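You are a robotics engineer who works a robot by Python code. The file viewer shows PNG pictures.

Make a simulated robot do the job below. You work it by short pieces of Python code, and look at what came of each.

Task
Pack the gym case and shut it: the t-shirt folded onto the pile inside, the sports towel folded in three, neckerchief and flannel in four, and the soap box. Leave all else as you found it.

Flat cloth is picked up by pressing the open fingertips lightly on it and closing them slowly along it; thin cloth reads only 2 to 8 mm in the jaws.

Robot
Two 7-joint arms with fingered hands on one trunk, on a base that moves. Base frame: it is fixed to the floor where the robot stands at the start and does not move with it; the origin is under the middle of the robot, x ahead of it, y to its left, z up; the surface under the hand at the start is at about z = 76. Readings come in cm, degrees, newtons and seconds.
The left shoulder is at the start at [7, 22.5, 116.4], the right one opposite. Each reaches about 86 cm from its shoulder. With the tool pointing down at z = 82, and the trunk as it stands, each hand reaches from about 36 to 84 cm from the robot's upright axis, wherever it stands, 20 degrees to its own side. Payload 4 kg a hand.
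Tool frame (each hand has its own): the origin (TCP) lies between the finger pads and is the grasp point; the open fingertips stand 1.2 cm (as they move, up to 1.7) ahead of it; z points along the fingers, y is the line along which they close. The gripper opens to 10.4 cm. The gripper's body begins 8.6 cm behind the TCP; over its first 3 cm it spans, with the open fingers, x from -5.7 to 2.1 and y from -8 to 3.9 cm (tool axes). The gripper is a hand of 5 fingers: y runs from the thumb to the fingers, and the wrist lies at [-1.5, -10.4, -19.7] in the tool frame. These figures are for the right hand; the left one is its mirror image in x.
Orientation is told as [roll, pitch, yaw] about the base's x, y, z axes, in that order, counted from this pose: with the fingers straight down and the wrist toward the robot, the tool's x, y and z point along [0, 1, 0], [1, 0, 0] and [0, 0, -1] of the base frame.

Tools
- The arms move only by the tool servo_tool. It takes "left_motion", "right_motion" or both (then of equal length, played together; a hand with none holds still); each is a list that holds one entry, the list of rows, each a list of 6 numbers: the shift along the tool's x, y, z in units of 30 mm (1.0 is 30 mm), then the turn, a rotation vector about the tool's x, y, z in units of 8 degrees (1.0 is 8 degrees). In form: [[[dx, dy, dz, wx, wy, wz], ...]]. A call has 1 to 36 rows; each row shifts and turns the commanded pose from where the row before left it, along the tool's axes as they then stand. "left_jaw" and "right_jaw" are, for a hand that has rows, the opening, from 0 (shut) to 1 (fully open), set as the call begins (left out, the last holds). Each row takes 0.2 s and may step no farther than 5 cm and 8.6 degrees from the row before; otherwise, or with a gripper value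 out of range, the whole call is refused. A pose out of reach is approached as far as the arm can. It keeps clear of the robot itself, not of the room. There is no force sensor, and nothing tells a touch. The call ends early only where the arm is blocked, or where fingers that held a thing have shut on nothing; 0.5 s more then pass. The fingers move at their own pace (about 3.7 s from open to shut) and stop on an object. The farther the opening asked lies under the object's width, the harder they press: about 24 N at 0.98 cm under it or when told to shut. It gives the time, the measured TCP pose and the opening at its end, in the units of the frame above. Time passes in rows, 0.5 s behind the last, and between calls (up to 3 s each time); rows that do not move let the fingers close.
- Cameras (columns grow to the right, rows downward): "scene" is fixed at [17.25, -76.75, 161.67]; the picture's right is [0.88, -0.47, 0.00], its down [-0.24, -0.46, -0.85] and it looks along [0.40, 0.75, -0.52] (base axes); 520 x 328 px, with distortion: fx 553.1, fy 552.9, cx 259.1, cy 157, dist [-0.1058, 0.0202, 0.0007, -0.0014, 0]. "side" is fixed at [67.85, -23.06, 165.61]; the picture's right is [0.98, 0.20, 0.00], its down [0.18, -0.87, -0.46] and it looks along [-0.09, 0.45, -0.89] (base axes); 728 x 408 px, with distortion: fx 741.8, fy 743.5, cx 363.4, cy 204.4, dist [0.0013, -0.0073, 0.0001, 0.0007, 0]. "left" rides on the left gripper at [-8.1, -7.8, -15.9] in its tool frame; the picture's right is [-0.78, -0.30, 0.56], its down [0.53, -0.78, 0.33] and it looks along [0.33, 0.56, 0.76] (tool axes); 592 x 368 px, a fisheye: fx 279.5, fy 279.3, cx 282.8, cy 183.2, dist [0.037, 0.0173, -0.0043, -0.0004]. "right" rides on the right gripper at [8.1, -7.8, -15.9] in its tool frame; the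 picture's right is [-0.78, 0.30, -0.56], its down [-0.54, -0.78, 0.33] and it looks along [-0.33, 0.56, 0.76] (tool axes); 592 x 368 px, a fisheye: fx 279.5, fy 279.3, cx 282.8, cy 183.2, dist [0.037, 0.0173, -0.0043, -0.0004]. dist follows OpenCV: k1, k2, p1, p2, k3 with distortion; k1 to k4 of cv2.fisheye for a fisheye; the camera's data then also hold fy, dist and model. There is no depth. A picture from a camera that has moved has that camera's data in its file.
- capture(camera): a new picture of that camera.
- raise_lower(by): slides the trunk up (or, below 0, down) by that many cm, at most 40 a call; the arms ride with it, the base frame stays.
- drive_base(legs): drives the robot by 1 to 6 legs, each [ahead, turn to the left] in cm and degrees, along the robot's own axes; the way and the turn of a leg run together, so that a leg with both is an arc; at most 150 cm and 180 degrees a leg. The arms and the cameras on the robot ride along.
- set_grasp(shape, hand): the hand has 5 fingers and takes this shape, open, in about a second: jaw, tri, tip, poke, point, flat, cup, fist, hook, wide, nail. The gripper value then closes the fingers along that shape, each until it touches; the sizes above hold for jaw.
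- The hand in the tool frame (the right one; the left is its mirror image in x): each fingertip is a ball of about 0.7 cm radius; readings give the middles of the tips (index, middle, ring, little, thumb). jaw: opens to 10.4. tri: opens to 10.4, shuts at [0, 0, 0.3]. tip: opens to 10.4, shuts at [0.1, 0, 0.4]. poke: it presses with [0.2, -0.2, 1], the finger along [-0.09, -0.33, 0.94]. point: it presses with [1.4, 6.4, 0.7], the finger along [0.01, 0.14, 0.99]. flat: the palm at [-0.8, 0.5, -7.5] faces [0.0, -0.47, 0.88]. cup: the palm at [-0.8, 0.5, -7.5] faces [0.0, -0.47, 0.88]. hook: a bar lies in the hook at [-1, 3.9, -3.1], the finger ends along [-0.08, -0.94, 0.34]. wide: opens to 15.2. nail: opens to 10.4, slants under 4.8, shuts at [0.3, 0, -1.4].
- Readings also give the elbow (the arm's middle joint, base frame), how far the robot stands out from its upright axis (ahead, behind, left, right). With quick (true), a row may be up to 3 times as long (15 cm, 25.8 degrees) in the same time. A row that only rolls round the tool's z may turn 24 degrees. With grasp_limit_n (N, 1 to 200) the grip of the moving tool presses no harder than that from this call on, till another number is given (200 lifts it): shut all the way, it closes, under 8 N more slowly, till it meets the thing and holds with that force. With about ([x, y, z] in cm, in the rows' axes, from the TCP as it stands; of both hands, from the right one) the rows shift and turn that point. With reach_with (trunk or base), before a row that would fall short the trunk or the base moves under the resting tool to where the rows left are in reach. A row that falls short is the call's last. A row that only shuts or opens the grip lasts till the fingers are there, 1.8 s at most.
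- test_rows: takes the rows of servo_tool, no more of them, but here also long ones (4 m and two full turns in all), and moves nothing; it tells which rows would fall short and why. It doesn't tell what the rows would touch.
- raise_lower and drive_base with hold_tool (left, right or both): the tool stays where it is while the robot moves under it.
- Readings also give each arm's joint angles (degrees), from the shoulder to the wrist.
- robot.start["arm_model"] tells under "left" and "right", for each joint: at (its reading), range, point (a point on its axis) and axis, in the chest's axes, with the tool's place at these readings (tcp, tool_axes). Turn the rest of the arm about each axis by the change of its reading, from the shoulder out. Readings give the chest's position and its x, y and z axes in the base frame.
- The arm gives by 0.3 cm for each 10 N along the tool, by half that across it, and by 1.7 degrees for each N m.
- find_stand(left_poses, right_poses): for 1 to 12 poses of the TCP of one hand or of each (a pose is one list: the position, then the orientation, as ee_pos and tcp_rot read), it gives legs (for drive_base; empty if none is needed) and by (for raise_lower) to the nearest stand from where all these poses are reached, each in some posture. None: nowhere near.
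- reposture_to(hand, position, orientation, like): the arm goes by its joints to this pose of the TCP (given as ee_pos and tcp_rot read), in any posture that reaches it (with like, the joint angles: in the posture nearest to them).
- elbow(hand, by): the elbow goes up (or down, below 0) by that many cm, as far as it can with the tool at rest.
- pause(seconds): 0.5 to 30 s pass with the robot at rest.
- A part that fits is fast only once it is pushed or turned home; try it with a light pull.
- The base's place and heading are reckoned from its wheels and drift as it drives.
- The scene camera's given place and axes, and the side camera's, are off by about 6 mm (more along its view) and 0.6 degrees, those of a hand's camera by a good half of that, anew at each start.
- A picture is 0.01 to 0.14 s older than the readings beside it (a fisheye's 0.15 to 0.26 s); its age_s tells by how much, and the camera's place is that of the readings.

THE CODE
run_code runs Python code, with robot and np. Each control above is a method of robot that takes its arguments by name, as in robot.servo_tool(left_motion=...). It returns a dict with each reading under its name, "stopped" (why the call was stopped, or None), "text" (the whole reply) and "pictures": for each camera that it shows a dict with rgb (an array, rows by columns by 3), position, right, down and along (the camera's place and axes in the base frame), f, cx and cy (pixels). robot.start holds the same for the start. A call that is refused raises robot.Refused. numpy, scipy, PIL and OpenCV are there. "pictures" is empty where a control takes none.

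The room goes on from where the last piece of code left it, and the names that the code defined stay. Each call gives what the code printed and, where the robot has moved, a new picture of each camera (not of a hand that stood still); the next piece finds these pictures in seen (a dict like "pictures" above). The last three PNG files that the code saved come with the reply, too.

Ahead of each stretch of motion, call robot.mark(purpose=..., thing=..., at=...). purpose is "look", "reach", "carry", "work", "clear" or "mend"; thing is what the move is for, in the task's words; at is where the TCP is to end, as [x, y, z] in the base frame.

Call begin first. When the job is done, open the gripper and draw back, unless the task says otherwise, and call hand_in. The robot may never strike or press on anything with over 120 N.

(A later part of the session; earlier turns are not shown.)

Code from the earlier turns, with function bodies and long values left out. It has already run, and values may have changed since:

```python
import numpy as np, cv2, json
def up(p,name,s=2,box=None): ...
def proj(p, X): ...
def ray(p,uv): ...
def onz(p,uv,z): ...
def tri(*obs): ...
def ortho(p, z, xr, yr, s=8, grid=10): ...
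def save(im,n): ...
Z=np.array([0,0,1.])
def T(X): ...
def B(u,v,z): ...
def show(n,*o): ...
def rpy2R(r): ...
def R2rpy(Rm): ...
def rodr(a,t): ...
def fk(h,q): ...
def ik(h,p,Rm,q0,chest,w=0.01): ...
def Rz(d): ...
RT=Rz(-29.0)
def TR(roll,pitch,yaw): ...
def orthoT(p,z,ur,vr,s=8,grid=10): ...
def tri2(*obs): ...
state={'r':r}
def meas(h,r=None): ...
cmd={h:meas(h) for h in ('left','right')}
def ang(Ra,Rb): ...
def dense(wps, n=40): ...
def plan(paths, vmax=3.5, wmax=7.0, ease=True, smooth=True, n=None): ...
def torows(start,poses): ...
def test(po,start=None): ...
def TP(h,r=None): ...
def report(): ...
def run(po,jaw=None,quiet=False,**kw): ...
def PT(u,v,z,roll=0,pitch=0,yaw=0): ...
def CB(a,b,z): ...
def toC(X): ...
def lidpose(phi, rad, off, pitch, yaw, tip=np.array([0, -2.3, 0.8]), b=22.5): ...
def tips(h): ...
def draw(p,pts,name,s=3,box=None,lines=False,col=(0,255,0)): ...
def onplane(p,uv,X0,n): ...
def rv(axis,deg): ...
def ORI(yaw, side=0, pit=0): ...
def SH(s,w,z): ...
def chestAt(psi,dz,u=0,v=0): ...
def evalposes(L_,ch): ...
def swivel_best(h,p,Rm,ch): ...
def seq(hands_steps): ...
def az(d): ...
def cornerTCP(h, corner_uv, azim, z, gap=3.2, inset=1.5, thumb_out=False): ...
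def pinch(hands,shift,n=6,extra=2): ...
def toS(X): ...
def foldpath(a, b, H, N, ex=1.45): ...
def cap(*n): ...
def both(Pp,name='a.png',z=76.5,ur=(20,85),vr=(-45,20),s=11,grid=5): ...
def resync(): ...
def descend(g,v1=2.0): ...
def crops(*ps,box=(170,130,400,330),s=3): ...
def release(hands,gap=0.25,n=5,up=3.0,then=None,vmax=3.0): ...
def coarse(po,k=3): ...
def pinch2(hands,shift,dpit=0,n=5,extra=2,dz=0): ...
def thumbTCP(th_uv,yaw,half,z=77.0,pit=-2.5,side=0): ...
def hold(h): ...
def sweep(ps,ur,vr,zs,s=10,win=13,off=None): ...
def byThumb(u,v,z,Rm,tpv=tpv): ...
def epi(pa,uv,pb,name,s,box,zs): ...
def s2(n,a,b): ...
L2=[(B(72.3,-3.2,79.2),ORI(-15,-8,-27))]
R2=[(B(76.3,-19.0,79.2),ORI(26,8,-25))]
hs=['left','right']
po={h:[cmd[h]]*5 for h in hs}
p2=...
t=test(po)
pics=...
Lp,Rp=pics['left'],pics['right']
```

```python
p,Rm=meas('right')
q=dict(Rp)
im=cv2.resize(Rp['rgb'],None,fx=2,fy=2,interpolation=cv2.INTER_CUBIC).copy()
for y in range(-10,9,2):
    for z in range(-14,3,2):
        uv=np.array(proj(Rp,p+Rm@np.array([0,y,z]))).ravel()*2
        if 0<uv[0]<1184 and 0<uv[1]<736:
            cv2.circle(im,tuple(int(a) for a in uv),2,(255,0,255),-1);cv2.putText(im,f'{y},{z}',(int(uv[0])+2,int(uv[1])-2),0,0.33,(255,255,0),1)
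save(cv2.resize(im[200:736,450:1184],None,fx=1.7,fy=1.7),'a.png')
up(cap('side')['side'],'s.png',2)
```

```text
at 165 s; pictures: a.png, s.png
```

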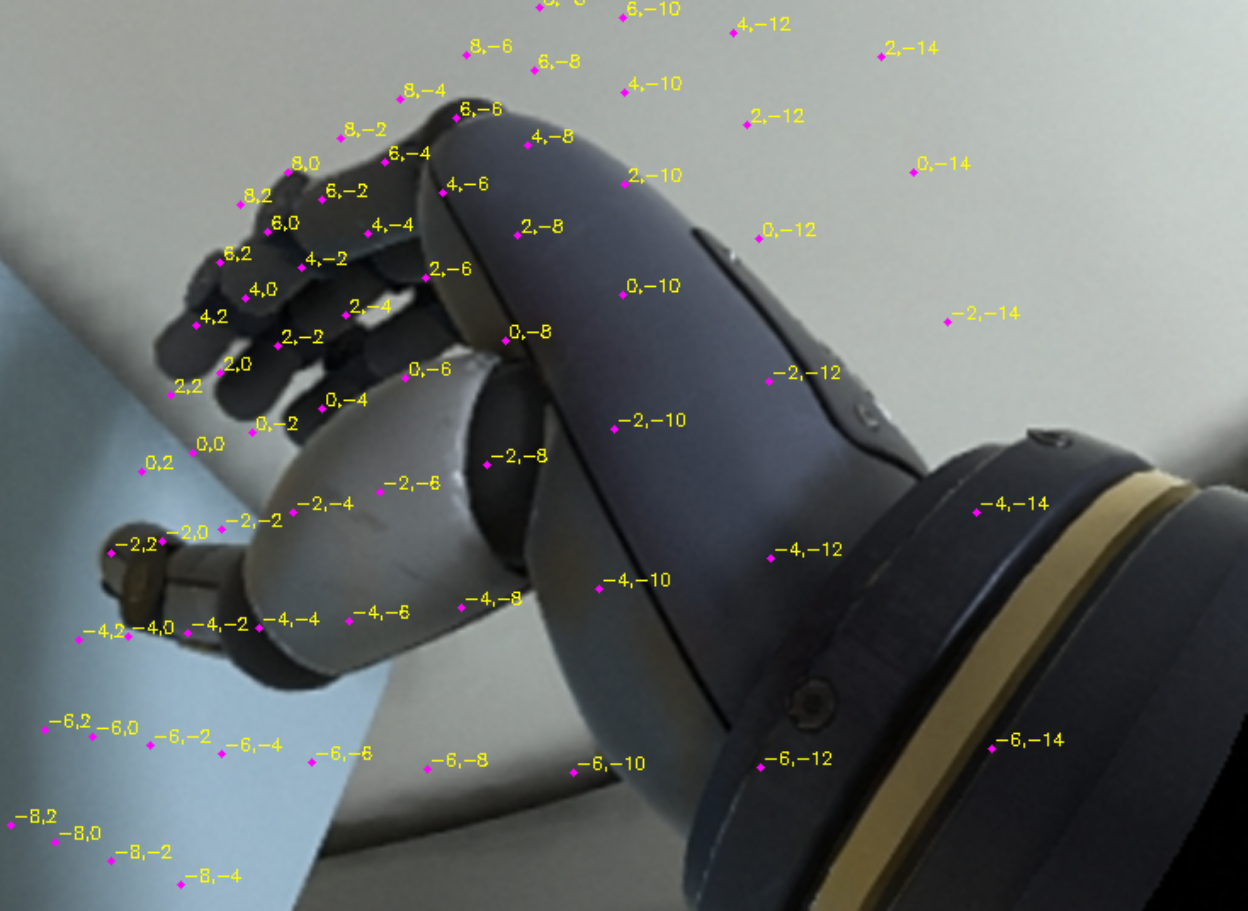

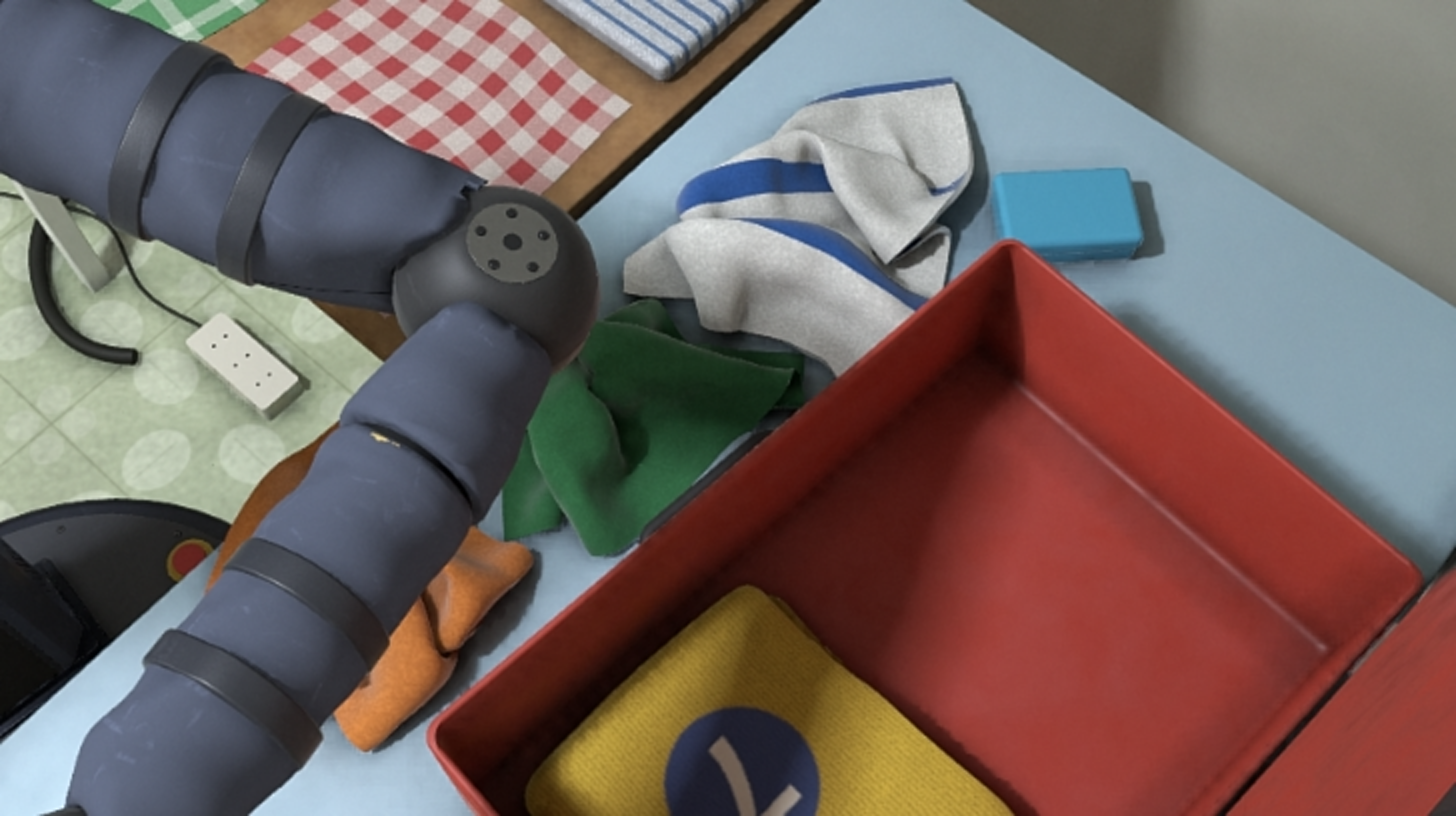

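```python
def thumbAt(uvz,Rm,gap): return (B(*uvz)-Rm@np.array([0,-(gap/2+0.8),0.27]),Rm)
G={'left':dict(R=ORI(-16,-8,-35),th=np.array([52.5,-3.8,76.8]),d=az(-16)),'right':dict(R=ORI(38,8,-35),th=np.array([55.6,-20.3,76.8]),d=az(38))}
gap0=5.2
g={h:thumbAt(G[h]['th'],G[h]['R'],gap0) for h in G}
app={h:[(g[h][0]+Z*5.5-RT@G[h]['d']*1.0,g[h][1]),(g[h][0]+Z*1.0,g[h][1])] for h in g}
po=seq([(app,dict(vmax=3.0)),({h:[g[h]] for h in g},dict(vmax=0.5,ease=False))])
cl={h:[thumbAt(G[h]['th']+G[h]['d']*3.9*k/8,G[h]['R'],gap0-(gap0-0.6)*k/8) for k in range(1,9)] for h in g}
for h in g: print(h,T(g[h][0]),T(cl[h][-1][0]))
lift={h:[(cl[h][-1][0]+RT@az(11)*s+Z*z,ORI(-16 if h=='left' else 38,-8 if h=='left' else 8,pt)) for s,z,pt in [(1,6,-30),(6,15,-22),(9,24,-15),(7,36,-15)]] for h in g}
al={h:po[h]+cl[h] for h in g}
c0=dict(cmd);cmd.update({h:cl[h][-1] for h in g});p3=plan(lift);cmd.update(c0)
print(len(al['left']),test({h:al[h] for h in g})[:300])
print(test({h:[al[h][-1]]+p3[h] for h in g})[:300])
for psi in (15,22):
    print(psi)
    P_=[]
    for a,z in [(25,114),(25,104),(15,92),(6.7,85)]:
        P_+=[(f'{a},{z}','left',CB(a,18.2,z),ORI(-16-17,-8,-15)),(f'{a},{z}','right',CB(a,5.7,z),ORI(38-17,8,-15))]
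    evalposes(P_,chestAt(psi,0))
```

```text
left [55.1 -4.2 79. ] [57.  -5.  77.6]
right [ 57.9 -18.9  79. ] [ 59.3 -17.5  77.6]
17 every row is in reach
left fingertips at the last pose, as now bent (base frame): [[48.6, -33.7, 78.6], [49.8, -32.5, 78.4], [50.9, -31.1, 78.5], [51.7, -29.6, 79.4], [46.0, -30.8, 76.0]]
right fingertips at the last pose, as now bent (base frame): [[45.4, -43.2, 78.7], [45.6, -44.9, 78.4], [45.7, -
every row is in reach
left fingertips at the last pose, as now bent (base frame): [[55.4, -36.1, 113.9], [56.6, -34.9, 113.6], [57.8, -33.6, 113.8], [58.9, -32.3, 114.8], [52.5, -32.5, 112.7]]
right fingertips at the last pose, as now bent (base frame): [[52.3, -45.2, 113.9], [52.4, -46.9, 113.7], [
15
  25,114    left   e=1.0 mg=5 q=[99, 7, -45, 7, 88, -72, -47] elbow=[ 31.4  34.4 123.2] wrist=[ 60.1  44.6 129.6]
  25,114    right  e=0.0 mg=30 q=[92, 7, -66, 61, 47, -70, 49] elbow=[ 44.9 -13.5 118.6] wrist=[ 57.9  12.3 130. ]
  25,104    left   e=0.1 mg=6 q=[91, 7, -48, 8, 94, -67, -53] elbow=[ 32.   34.7 118.1] wrist=[ 61.2  45.  119.9]
  25,104    right  e=0.0 mg=32 q=[82, 9, -68, 66, 39, -65, 54] elbow=[ 45.  -14.9 112.4] wrist=[ 57.9  12.3 120. ]
  15,92     left   e=0.0 mg=44 q=[52, 24, -24, 65, 71, -71, -34] elbow=[21.9 42.4 99.2] wrist=[ 51.5  46.2 108. ]
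  15,92     right  e=0.0 mg=35 q=[68, 12, -75, 87, 22, -70, 73] elbow=[ 43.3 -17.1 104.4] wrist=[ 48.   13.4 108. ]
  6.7,85    left   e=0.0 mg=50 q=[34, 34, -22, 82, 76, -65, -34] elbow=[12.9 45.2 94.5] wrist=[ 43.2  47.1 101. ]
  6.7,85    right  e=0.0 mg=34 q=[59, 11, -81, 95, 10, -76, 83] elbow=[ 40.9 -16.7  99.7] wrist=[ 39.7  14.3 101. ]
22
  25,114    left   e=2.8 mg=5 q=[99, -1, -47, 7, 91, -67, -47] elbow=[ 28.8  33.8 122.8] wrist=[ 57.7  43.6 128.8]
  25,114    right  e=0.0 mg=40 q=[91, 18, -65, 71, 46, -75, 53] elbow=[ 47.7 -14.3 117.7] wrist=[ 57.9  12.3 130. ]
  25,104    left   e=2.0 mg=5 q=[91, 0, -61, 7, 107, -62, -53] elbow=[ 29.3  34.  118. ] wrist=[ 58.8  43.9 119.5]
  25,104    right  e=0.0 mg=44 q=[80, 21, -67, 76, 38, -69, 58] elbow=[ 47.5 -15.8 111.7] wrist=[ 57.9  12.3 120. ]
  15,92     left   e=0.0 mg=36 q=[58, 13, -26, 55, 69, -71, -39] elbow=[ 21.8  40.4 100.9] wrist=[ 51.5  46.2 108. ]
  15,92     right  e=0.0 mg=41 q=[66, 22, -73, 94, 21, -74, 75] elbow=[ 45.6 -17.3 104.1] wrist=[ 48.   13.4 108. ]
  6.7,85    left   e=0.0 mg=48 q=[41, 25, -27, 75, 74, -66, -37] elbow=[13.  43.5 94.8] wrist=[ 43.2  47.1 101. ]
  6.7,85    right  e=0.0 mg=36 q=[57, 19, -79, 101, 9, -79, 86] elbow=[ 43.3 -16.5  99.5] wrist=[ 39.7  14.3 101. ]
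at 165 s; pictures: scene, side
```

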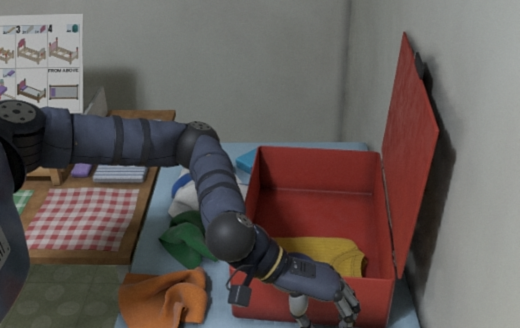

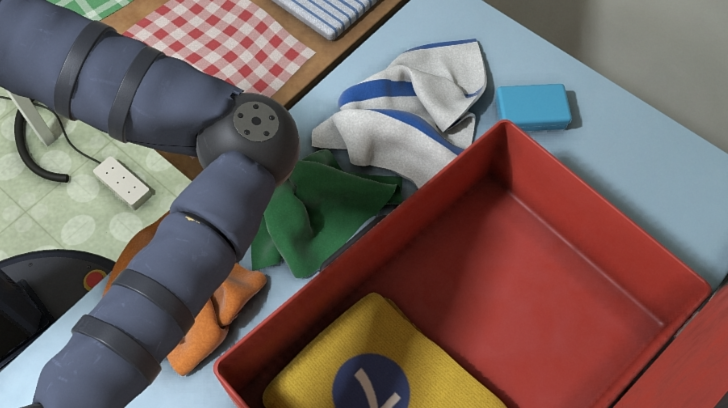

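```python
for psi in (-7,3,9):
    print(psi)
    P_=[]
    for a,z,pt in [(20,114,-30),(24.5,104,-30),(15,92,-25),(6.7,85,-15)]:
        P_+=[(f'{a},{z}','left',CB(a,18.2,z),ORI(-16-17,-8,pt)),(f'{a},{z}','right',CB(a,5.7,z),ORI(38-17,8,pt))]
    evalposes(P_,chestAt(psi,0))
```

```text
-7
  20,114    left   e=0.0 mg=39 q=[51, 51, 0, 81, 81, -76, -19] elbow=[ 30.   44.9 104.8] wrist=[ 53.   47.2 125.5]
  20,114    right  e=0.0 mg=5 q=[91, -18, -72, 58, 32, -57, 61] elbow=[ 36.2 -15.  117.7] wrist=[ 49.3  12.1 125.5]
  24.5,104  left   e=0.0 mg=48 q=[45, 45, -1, 72, 80, -67, -31] elbow=[ 30.3  42.4 101.2] wrist=[ 57.5  46.7 115.5]
  24.5,104  right  e=0.0 mg=3 q=[88, -20, -88, 46, 34, -41, 68] elbow=[ 35.9 -13.8 115.3] wrist=[ 53.7  11.6 115.5]
  15,92     left   e=0.0 mg=49 q=[15, 43, 15, 89, 80, -66, -34] elbow=[20.3 43.3 94. ] wrist=[ 49.1  47.3 105.1]
  15,92     right  e=0.0 mg=8 q=[67, -15, -82, 66, 12, -54, 73] elbow=[ 34.2 -16.1 104.4] wrist=[ 45.4  12.8 105.1]
  6.7,85    left   e=0.0 mg=46 q=[-5, 49, 17, 98, 83, -62, -32] elbow=[12.7 46.6 95.2] wrist=[ 43.2  47.1 101. ]
  6.7,85    right  e=0.0 mg=8 q=[60, -15, -87, 73, 14, -62, 74] elbow=[ 32.6 -15.9 101.1] wrist=[ 39.7  14.3 101. ]
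3
  20,114    left   e=0.0 mg=40 q=[63, 38, -12, 73, 77, -75, -22] elbow=[ 29.1  43.9 106. ] wrist=[ 53.   47.2 125.5]
  20,114    right  e=0.0 mg=19 q=[89, -4, -72, 72, 30, -65, 66] elbow=[ 40.7 -16.4 116.7] wrist=[ 49.3  12.1 125.5]
  24.5,104  left   e=0.0 mg=48 q=[57, 32, -11, 62, 76, -67, -35] elbow=[ 29.7  41.1 102.7] wrist=[ 57.5  46.7 115.5]
  24.5,104  right  e=0.0 mg=19 q=[79, -4, -74, 63, 21, -53, 66] elbow=[ 40.1 -15.9 110.8] wrist=[ 53.7  11.6 115.5]
  15,92     left   e=0.0 mg=53 q=[31, 39, -7, 82, 80, -62, -34] elbow=[19.7 44.4 95.5] wrist=[ 49.1  47.3 105.1]
  15,92     right  e=0.0 mg=21 q=[66, -2, -80, 78, 9, -62, 76] elbow=[ 38.2 -17.3 103.4] wrist=[ 45.4  12.8 105.1]
  6.7,85    left   e=0.0 mg=52 q=[34, 68, -45, 92, 104, -37, -32] elbow=[ 13.1  53.2 105.7] wrist=[ 43.2  47.1 101. ]
  6.7,85    right  e=0.0 mg=19 q=[60, -4, -84, 83, 12, -69, 78] elbow=[ 36.5 -16.6 100.3] wrist=[ 39.7  14.3 101. ]
9
  20,114    left   e=0.0 mg=41 q=[68, 29, -16, 66, 75, -74, -25] elbow=[ 28.4  42.9 107.1] wrist=[ 53.   47.2 125.5]
  20,114    right  e=0.0 mg=28 q=[87, 5, -70, 79, 27, -70, 67] elbow=[ 43.2 -16.7 115.5] wrist=[ 49.3  12.1 125.5]
  24.5,104  left   e=0.0 mg=46 q=[63, 23, -14, 54, 74, -66, -39] elbow=[ 29.3  39.9 104.3] wrist=[ 57.5  46.7 115.5]
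  24.5,104  right  e=0.0 mg=28 q=[78, 5, -72, 71, 19, -58, 68] elbow=[ 42.6 -16.8 110. ] wrist=[ 53.7  11.6 115.5]
  15,92     left   e=0.0 mg=52 q=[39, 33, -14, 76, 78, -63, -36] elbow=[19.6 43.6 95.9] wrist=[ 49.1  47.3 105.1]
  15,92     right  e=0.0 mg=29 q=[65, 6, -79, 85, 8, -66, 78] elbow=[ 40.4 -17.8 103. ] wrist=[ 45.4  12.8 105.1]
  6.7,85    left   e=0.0 mg=54 q=[27, 43, -17, 88, 80, -61, -31] elbow=[12.7 47.  95.3] wrist=[ 43.2  47.1 101. ]
  6.7,85    right  e=0.0 mg=27 q=[60, 4, -83, 89, 11, -72, 81] elbow=[ 38.7 -16.7  99.9] wrist=[ 39.7  14.3 101. ]
at 165 s; pictures: none, as the robot has not moved
```

```python
robot.mark(purpose='reach',thing='t-shirt',at=list(g['right'][0]))
r=run(po,{h:gap0/10.4 for h in g})
for h in g: print(h,[T(t).tolist() for t in tips(h)])
pics=cap('left','right');up(pics['left'],'l.png',2);up(pics['right'],'r.png',2)
```

```text
left [55.1 -4.1 79. ] [ -9.9 -34.3 -10.2] gap 5.11 err [-0.06  0.09  0.06] 0.4 q [48.7, 31.4, -92.7, 104.9, -26.9, -65.6, 104.8] elbow [33.6 33.8 97.1]
right [ 57.8 -18.8  79. ] [  9.8 -34.4  32.5] gap 5.14 err [-0.08  0.09  0.05] 0.2 q [57.2, 46.9, -91.7, 85.9, 45.5, 9.0, 29.4] elbow [ 21.  -48.4 103.4]
t 168.1 stopped None chest [-0.04, 0.02, 116.45]
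left [[57.8, -5.3, 80.6], [58.2, -3.7, 80.3], [58.5, -2.0, 80.6], [58.6, -0.3, 81.4], [52.5, -3.8, 76.9]]
right [[59.9, -16.8, 80.6], [60.8, -18.0, 80.3], [61.7, -19.4, 80.5], [62.4, -21.2, 81.4], [55.5, -20.1, 76.9]]
at 168 s; pictures: scene, right, left, side, l.png, r.png
```

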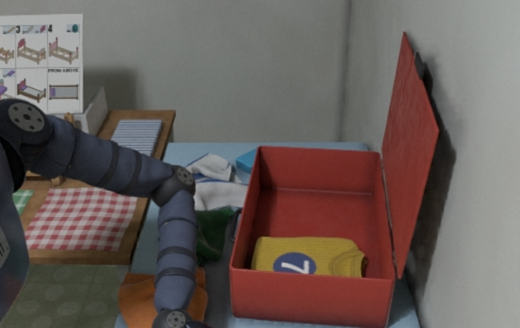

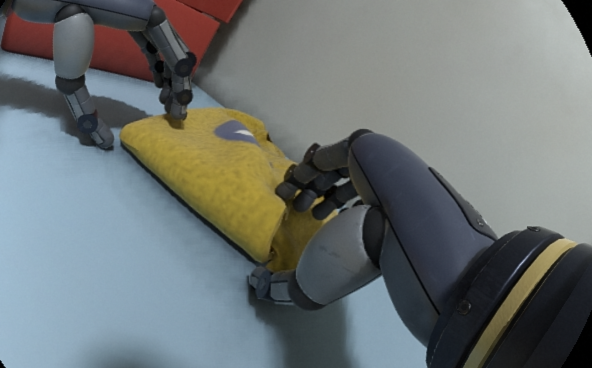

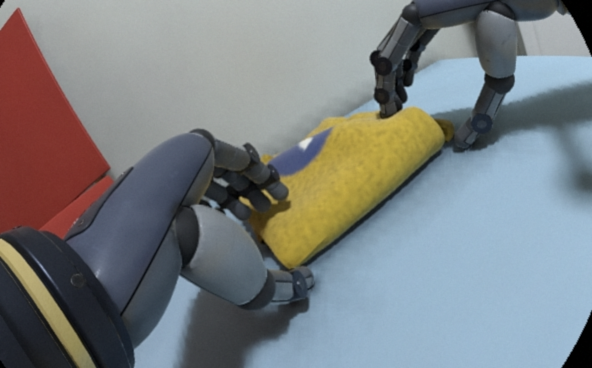

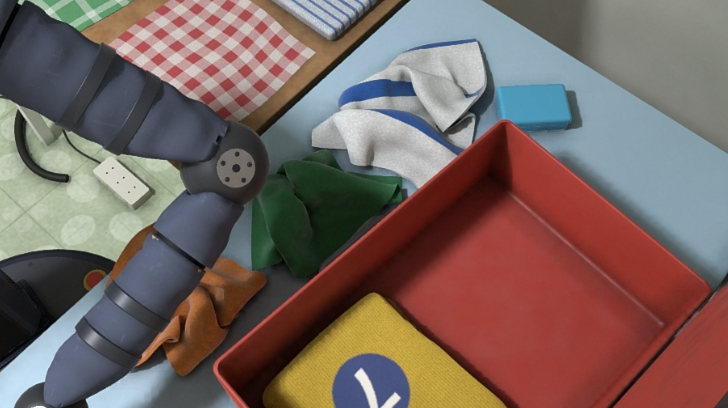

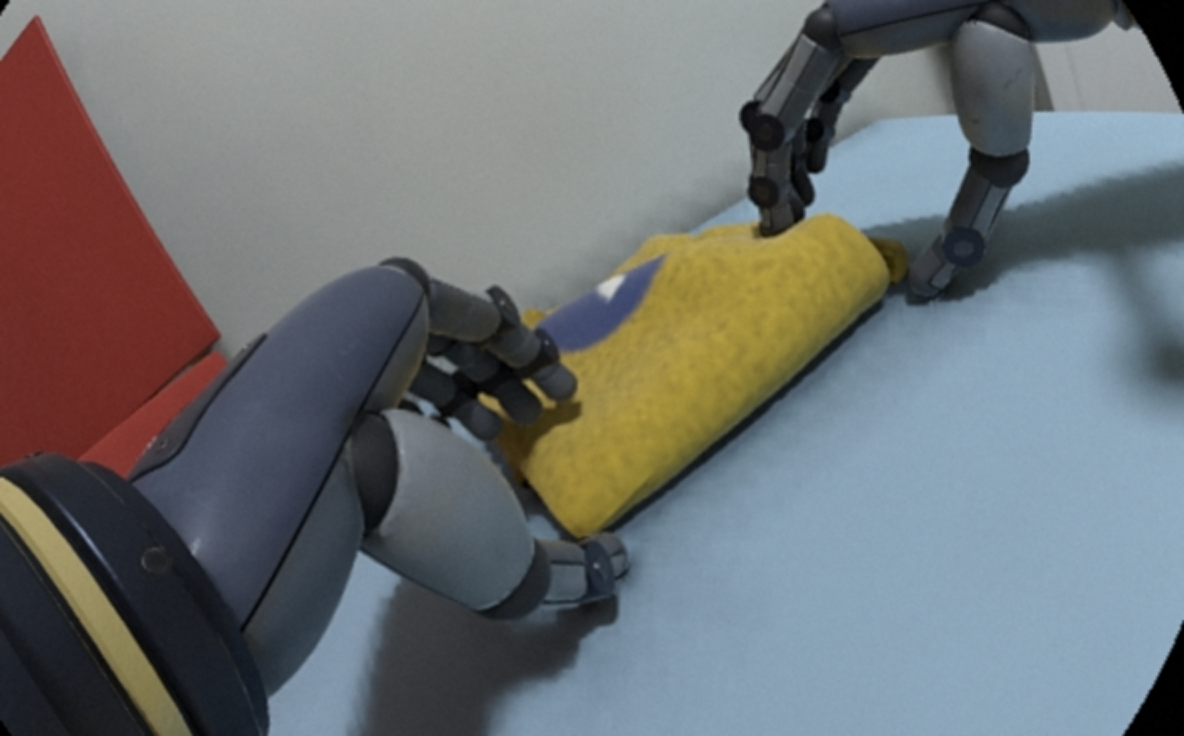

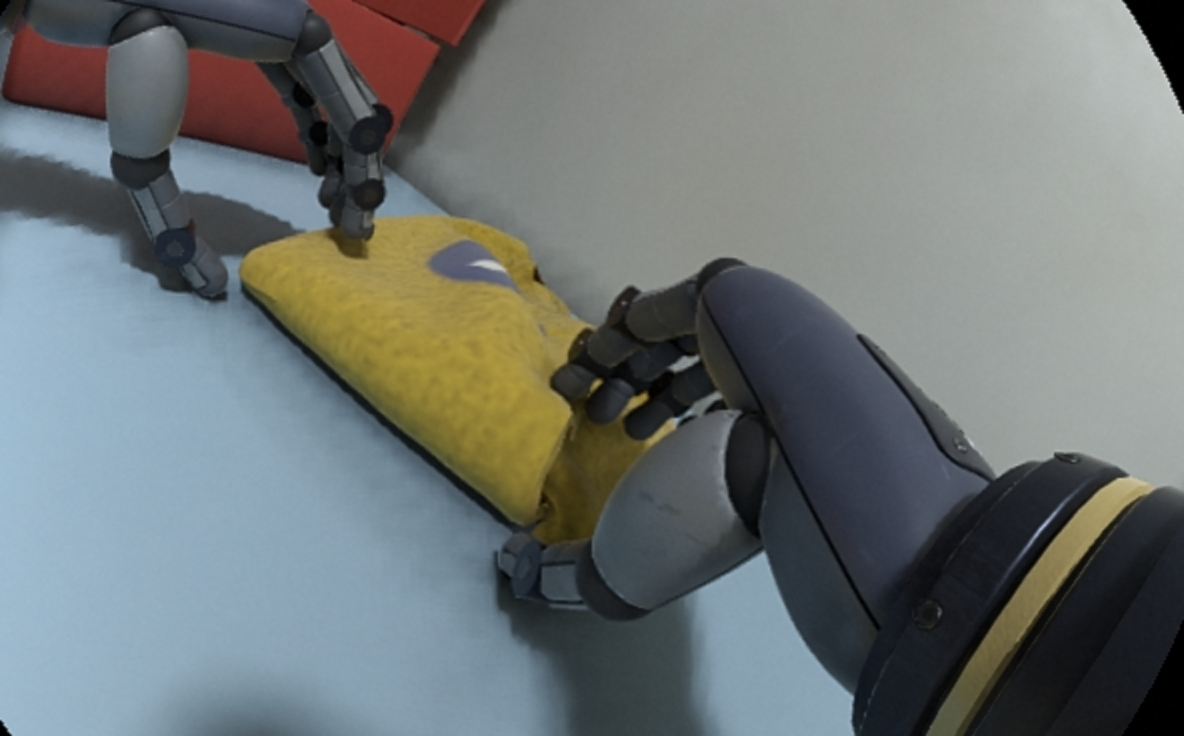

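```python
off={'left':np.array([0.3,-0.7,0]),'right':np.array([0.1,0.7,0])}
cl={h:[thumbAt(G[h]['th']+G[h]['d']*4.1*k/8+off[h]*min(1,k/3)-Z*0.12,G[h]['R'],gap0-(gap0-0.6)*k/8) for k in range(1,9)] for h in g}
for h in cl: cl[h]+=[cl[h][-1]]*2
robot.mark(purpose='reach',thing='t-shirt',at=list(cl['right'][-1][0]))
r=run(cl,{h:0 for h in g})
print(hold('left'),hold('right'))
for h in g: print(h,[T(t).tolist() for t in tips(h)])
pics=cap('left','right');up(pics['left'],'l.png',2);up(pics['right'],'r.png',2)
```

```text
left [57.4 -5.6 77.9] [-10.  -34.6 -10.2] gap 0.0 err [-0.1   0.09  0.38] 0.2 q [49.8, 27.8, -92.8, 97.8, -26.7, -62.3, 106.5] elbow [34.5 31.9 96.9]
right [ 59.6 -16.6  77.9] [  9.8 -34.8  32.5] gap 0.0 err [-0.03  0.1   0.35] 0.2 q [56.4, 41.7, -90.8, 80.8, 45.3, 9.1, 29.1] elbow [ 22.8 -46.3 102. ]
t 170.6 stopped None chest [-0.12, 0.07, 116.39]
[1.75, 2.25] [1.86, 1.92]
left [[57.7, -6.5, 77.8], [58.5, -4.8, 77.6], [58.3, -3.0, 77.5], [58.1, -1.3, 78.5], [56.5, -5.6, 77.0]]
right [[59.6, -15.5, 77.9], [60.7, -17.0, 77.6], [61.3, -18.8, 77.5], [61.8, -20.4, 78.4], [58.9, -17.0, 77.0]]
at 171 s; pictures: scene, right, left, side, l.png, r.png
```

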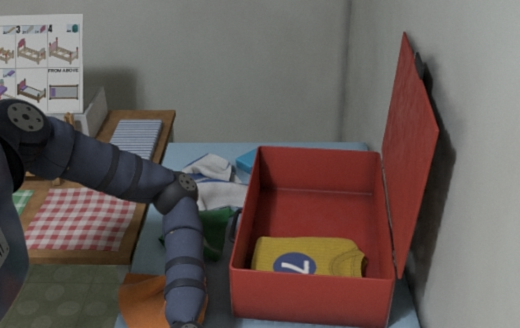

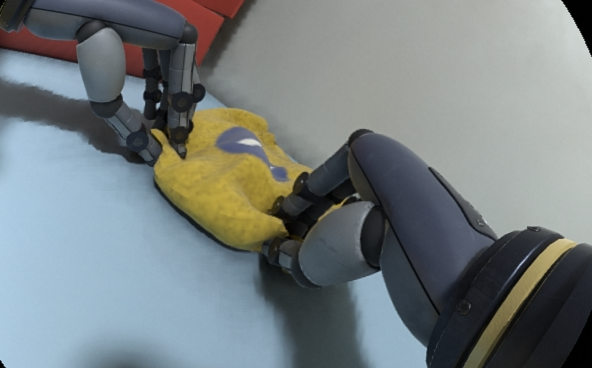

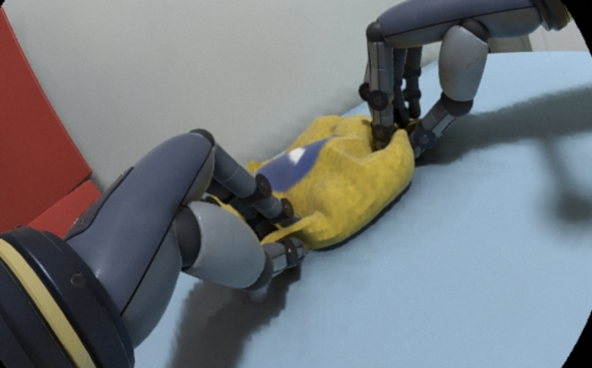

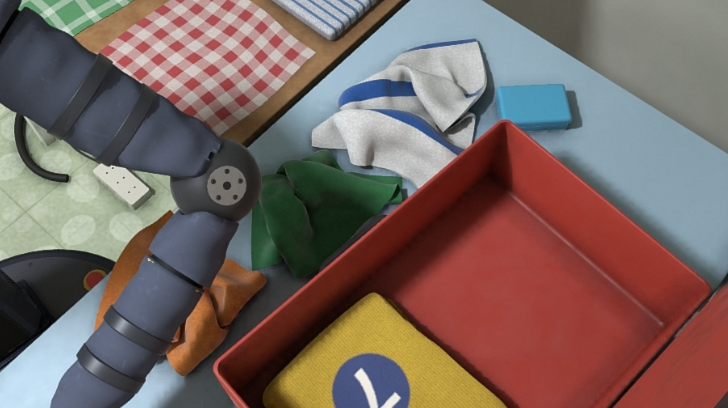

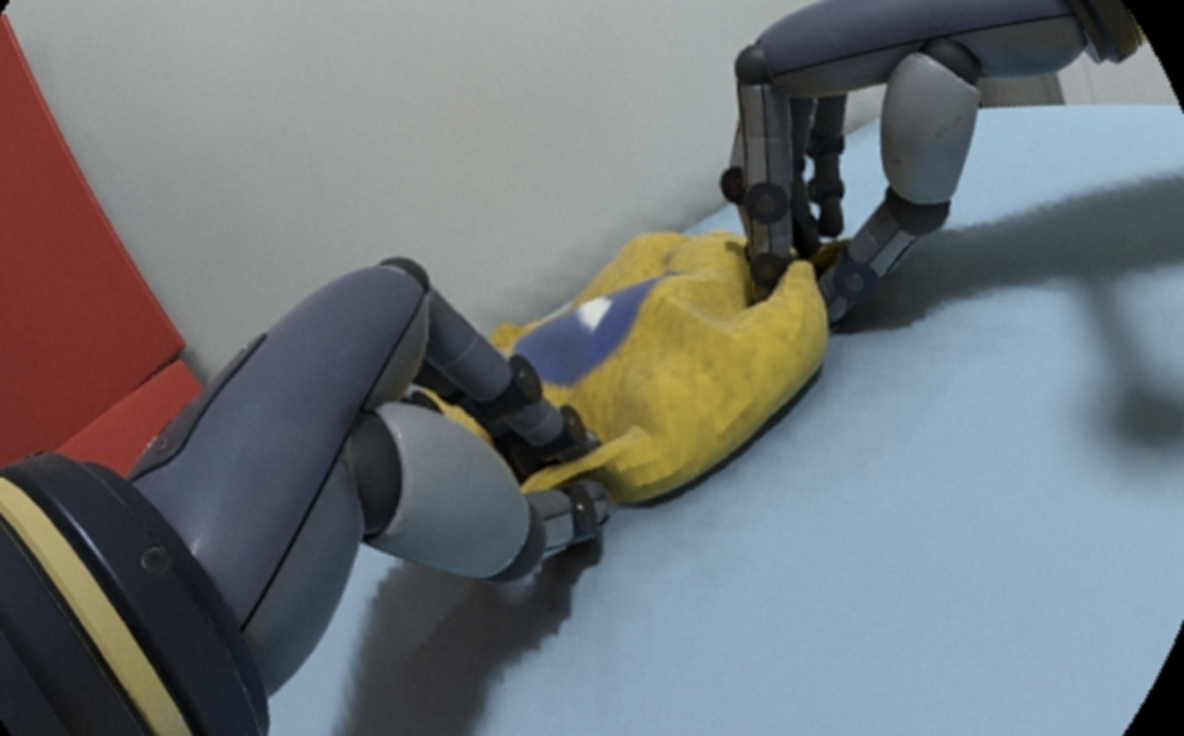

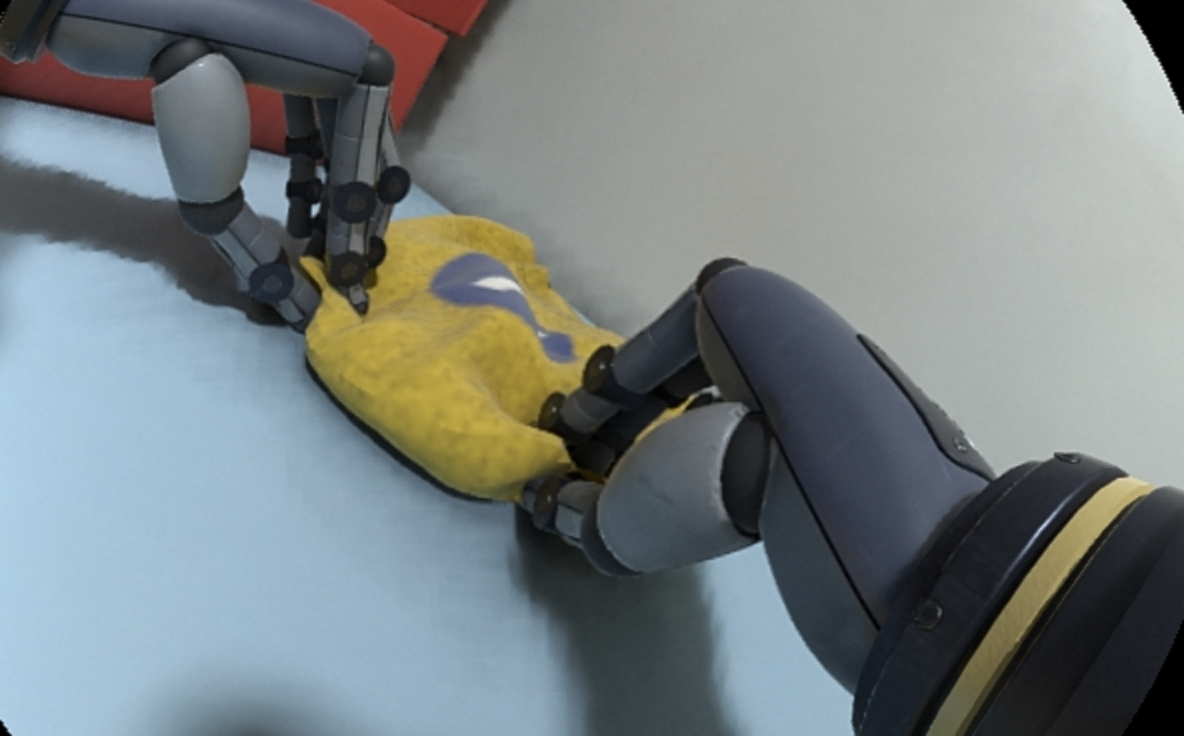

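```python
def pair(c,azim,sep,pit,dy=24,lean=8,dz=0):
    c=np.array(c,float);n=az(azim+90)
    return {'left':(RT@(c+n*sep/2+Z*dz/2),ORI(azim-dy,-lean,pit)),'right':(RT@(c-n*sep/2-Z*dz/2),ORI(azim+dy,lean,pit))}
def pairs(L_):
    ps=[pair(*x) if isinstance(x,(tuple,list)) else x for x in L_]
    return {h:[p[h] for p in ps] for h in ('left','right')}
W=pairs([((58.7,-11.1,81.5),11,12.3,-34,26),((60.5,-10.7,88),11,13.2,-31,25),((62.5,-10,96),11,13.4,-27,24),((62,-9,106),9,13.4,-25,24)])
po=plan(W,vmax=2.6);t=test(po);print(t[:200])
if 'every row' in t:
    robot.mark(purpose='carry',thing='t-shirt',at=list(po['right'][-1][0]))
    r=run(po)
    print(hold('left'),hold('right'))
    pics=cap('left','right');up(pics['left'],'l.png',2);up(pics['right'],'r.png',2)
```

```text
every row is in reach
left fingertips at the last pose, as now bent (base frame): [[52.3, -32.5, 105.8], [53.6, -31.2, 105.6], [54.3, -29.6, 105.5], [55.1, -28.1, 106.5], [51.5, -31.1, 105.2]]
right f
left [ 61.   -2.2 106. ] [ -9.1 -24.7 -11. ] gap 0.0 err [0.06 0.15 0.01] 0.3 q [82.4, 36.4, -76.0, 113.9, 31.6, -73.7, 77.0] elbow [ 39.6  35.7 113.2]
right [ 63.  -15.5 106. ] [  8.4 -24.5  29.6] gap 0.0 err [-0.    0.11  0.03] 0.5 q [129.9, 27.6, -146.2, 94.8, 66.3, 6.5, 67.2] elbow [ 25.8 -40.6 134.2]
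t 174.4 stopped None chest [0.03, 0.01, 116.4]
[1.8, 2.19] [1.91, 1.9]
at 175 s; pictures: scene, right, left, side, l.png, r.png
```

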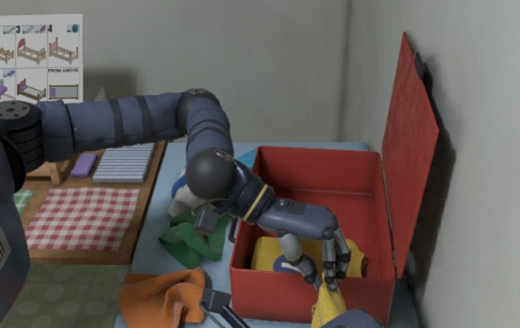

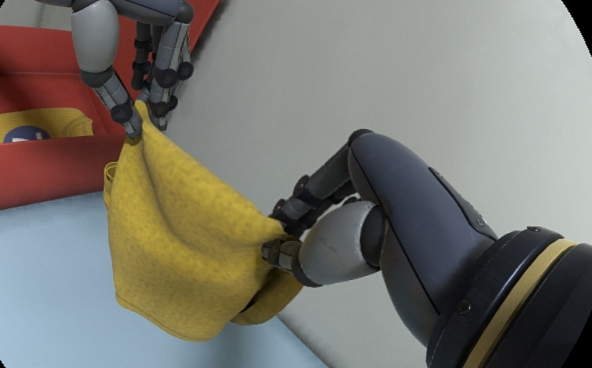

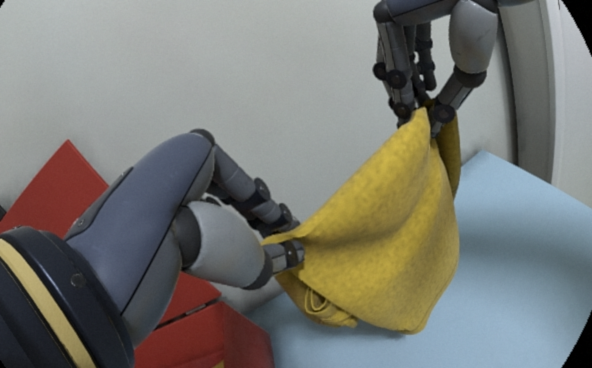

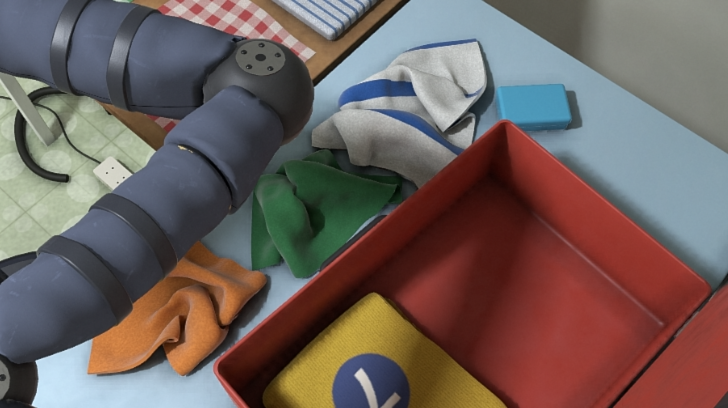

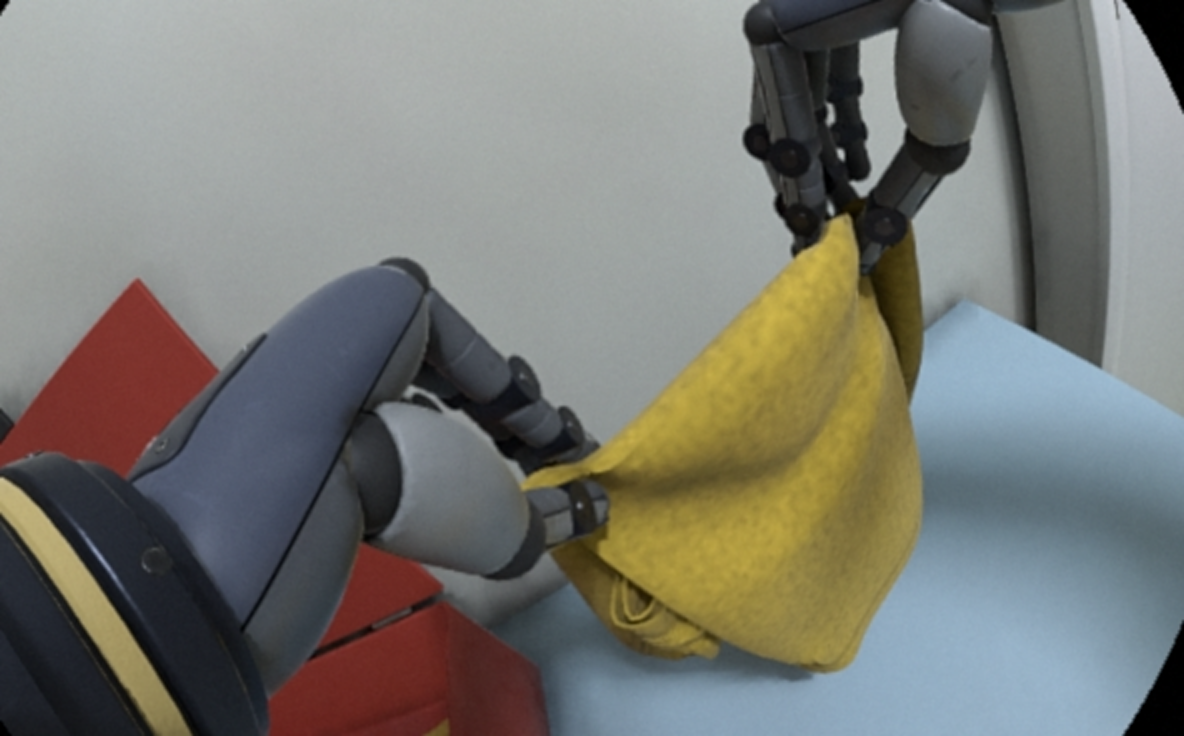

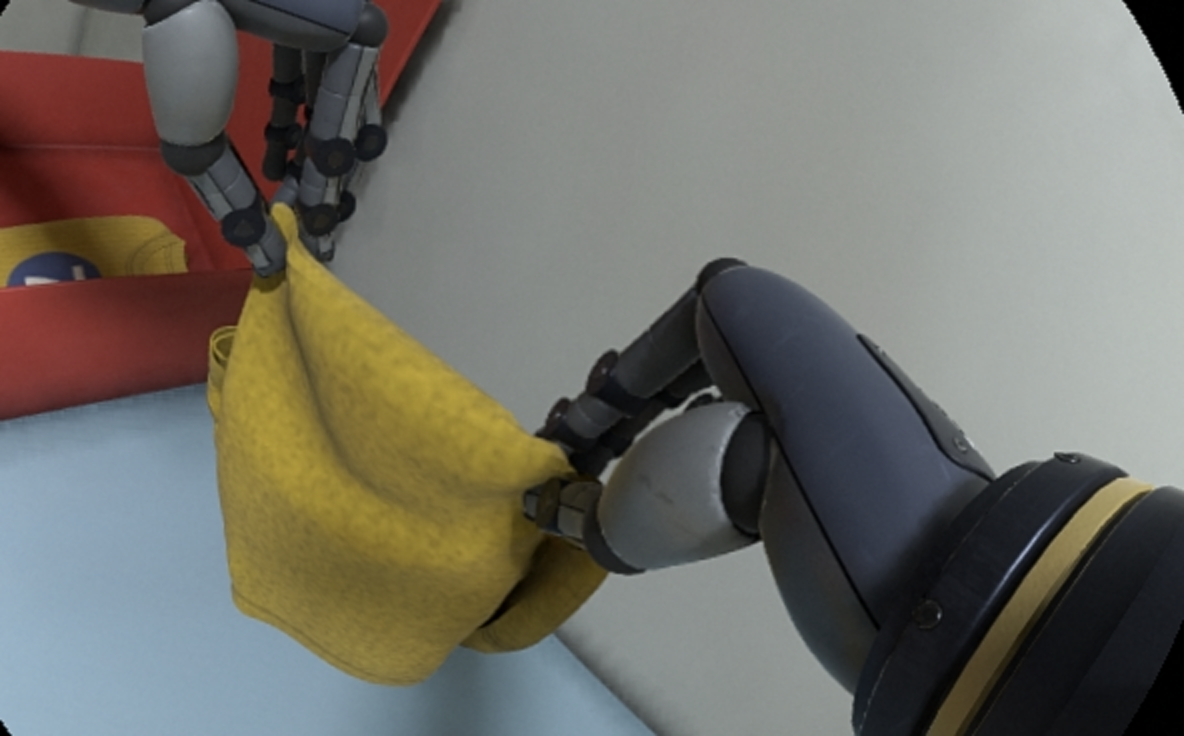

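```python
Lp,Rp=pics['left'],pics['right']
s2('hem a',(838,668),(238,607))
s2('hem b',(920,520),(410,685))
s2('left bunch',(620,590),(222,335))
s2('left low',(715,652),(215,415))
im=cv2.resize(Rp['rgb'],None,fx=2,fy=2).copy()
for uv,c in [((838,668),(255,0,0)),((715,652),(0,255,0)),((920,520),(0,0,255)),((660,657),(255,0,255))]:
    o,d=Lp['position'],ray(Lp,np.array(uv)/2)
    d=d[1] if isinstance(d,tuple) else d
    for zz in range(76,100,2):
        X=onz(Lp,np.array(uv)/2,zz);w=np.array(proj(Rp,X)).ravel()*2
        cv2.circle(im,tuple(int(a) for a in w),2,c,-1);cv2.putText(im,str(zz),(int(w[0])+2,int(w[1])),0,0.35,c,1)
save(im,'a.png')
```

```text
hem a [ 48.29 -34.68  81.88] [0.02, 0.02] table [59.  -6.9 81.9]
hem b [ 47.87 -46.57  82.01] [0.56, 0.56] table [ 64.4 -17.5  82. ]
left bunch [ 51.65 -29.64 100.13] [0.44, 0.44] table [ 59.5  -0.9 100.1]
left low [ 49.9  -30.29  95.71] [0.49, 0.49] table [58.3 -2.3 95.7]
at 175 s; pictures: a.png
```

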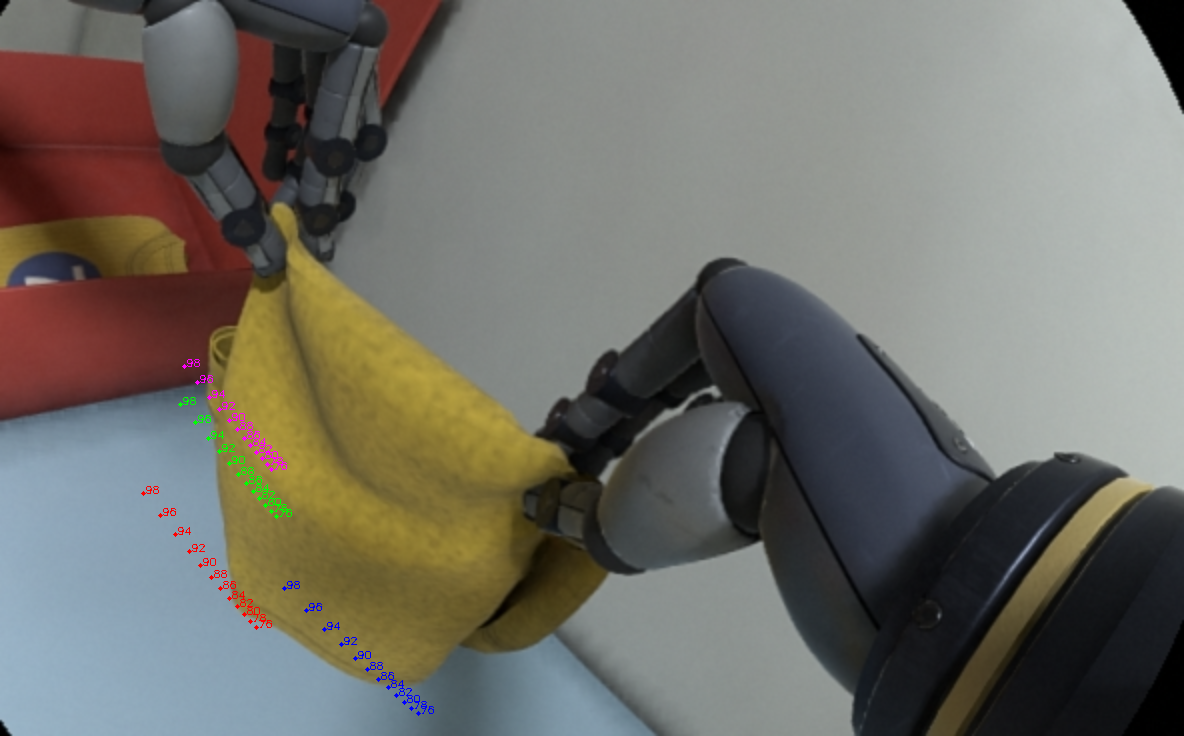

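```python
robot.mark(purpose='carry',thing='t-shirt',at=list(CB(20,5.5,117)))
r=robot.drive_base(legs=[[0,16]],hold_tool='both');state['r']=r;resync();report();print(r['robot x, y, heading'])
def pairC(a,b,z,sep,pit,dy=24,lean=8,azim=-6.2): return pair(RT.T@CB(a,b,z),azim,sep,pit,dy,lean)
W=pairs([((62,-5,114),6,13.4,-27),((63,7,118),1,13.4,-31),pairC(19,11.7,117,13.4,-36)])
po=plan(W,vmax=3.0);t=test(po);print(t[:300])
if 'every row' in t:
    r=run(po)
    print(hold('left'),hold('right'))
    pics=cap();up(pics['left'],'l.png',2);up(pics['right'],'r.png',2);up(pics['scene'],'s.png',2)
```

```text
left [ 61.   -2.2 105.9] [ -8.7 -24.7 -11.1] gap 0.0 err [0. 0. 0.] 0.0 q [83.9, 14.5, -78.1, 98.6, 32.8, -66.3, 71.0] elbow [ 34.6  34.4 113.3]
right [ 63.1 -15.4 106. ] [  8.9 -24.8  29.4] gap 0.0 err [0. 0. 0.] 0.0 q [138.7, 59.5, -147.5, 109.1, 77.7, -10.4, 41.7] elbow [ 27.2 -46.9 128.5]
t 179.1 stopped None chest [0.03, -0.03, 116.32]
[0.45, 0.28, -20.5]
every row is in reach
left fingertips at the last pose, as now bent (base frame): [[74.4, -2.6, 116.9], [75.9, -2.0, 116.7], [77.0, -0.5, 116.5], [78.1, 0.8, 117.5], [74.0, -1.2, 115.9]]
right fingertips at the last pose, as now bent (base frame): [[67.7, -12.4, 117.1], [67.3, -14.0, 116.8], [66.2, 
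left [ 66.2  34.6 117. ] [ -9.9 -35.5 -24.6] gap 0.0 err [0.06 0.01 0.02] 0.2 q [80.7, 49.7, -54.4, 74.1, 104.6, -47.4, -19.2] elbow [ 22.2  50.5 113.8]
right [ 64.6  21.2 117. ] [ 10.1 -35.7  11.9] gap 0.0 err [-0.08  0.    0.  ] 0.2 q [117.8, 4.6, -107.8, 83.7, 42.9, -58.6, 100.8] elbow [ 39.6 -17.6 131.2]
t 183.8 stopped None chest [0.03, -0.03, 116.33]
[1.81, 2.19] [1.87, 1.86]
at 184 s; pictures: scene, right, left, side, l.png, r.png, s.png
```

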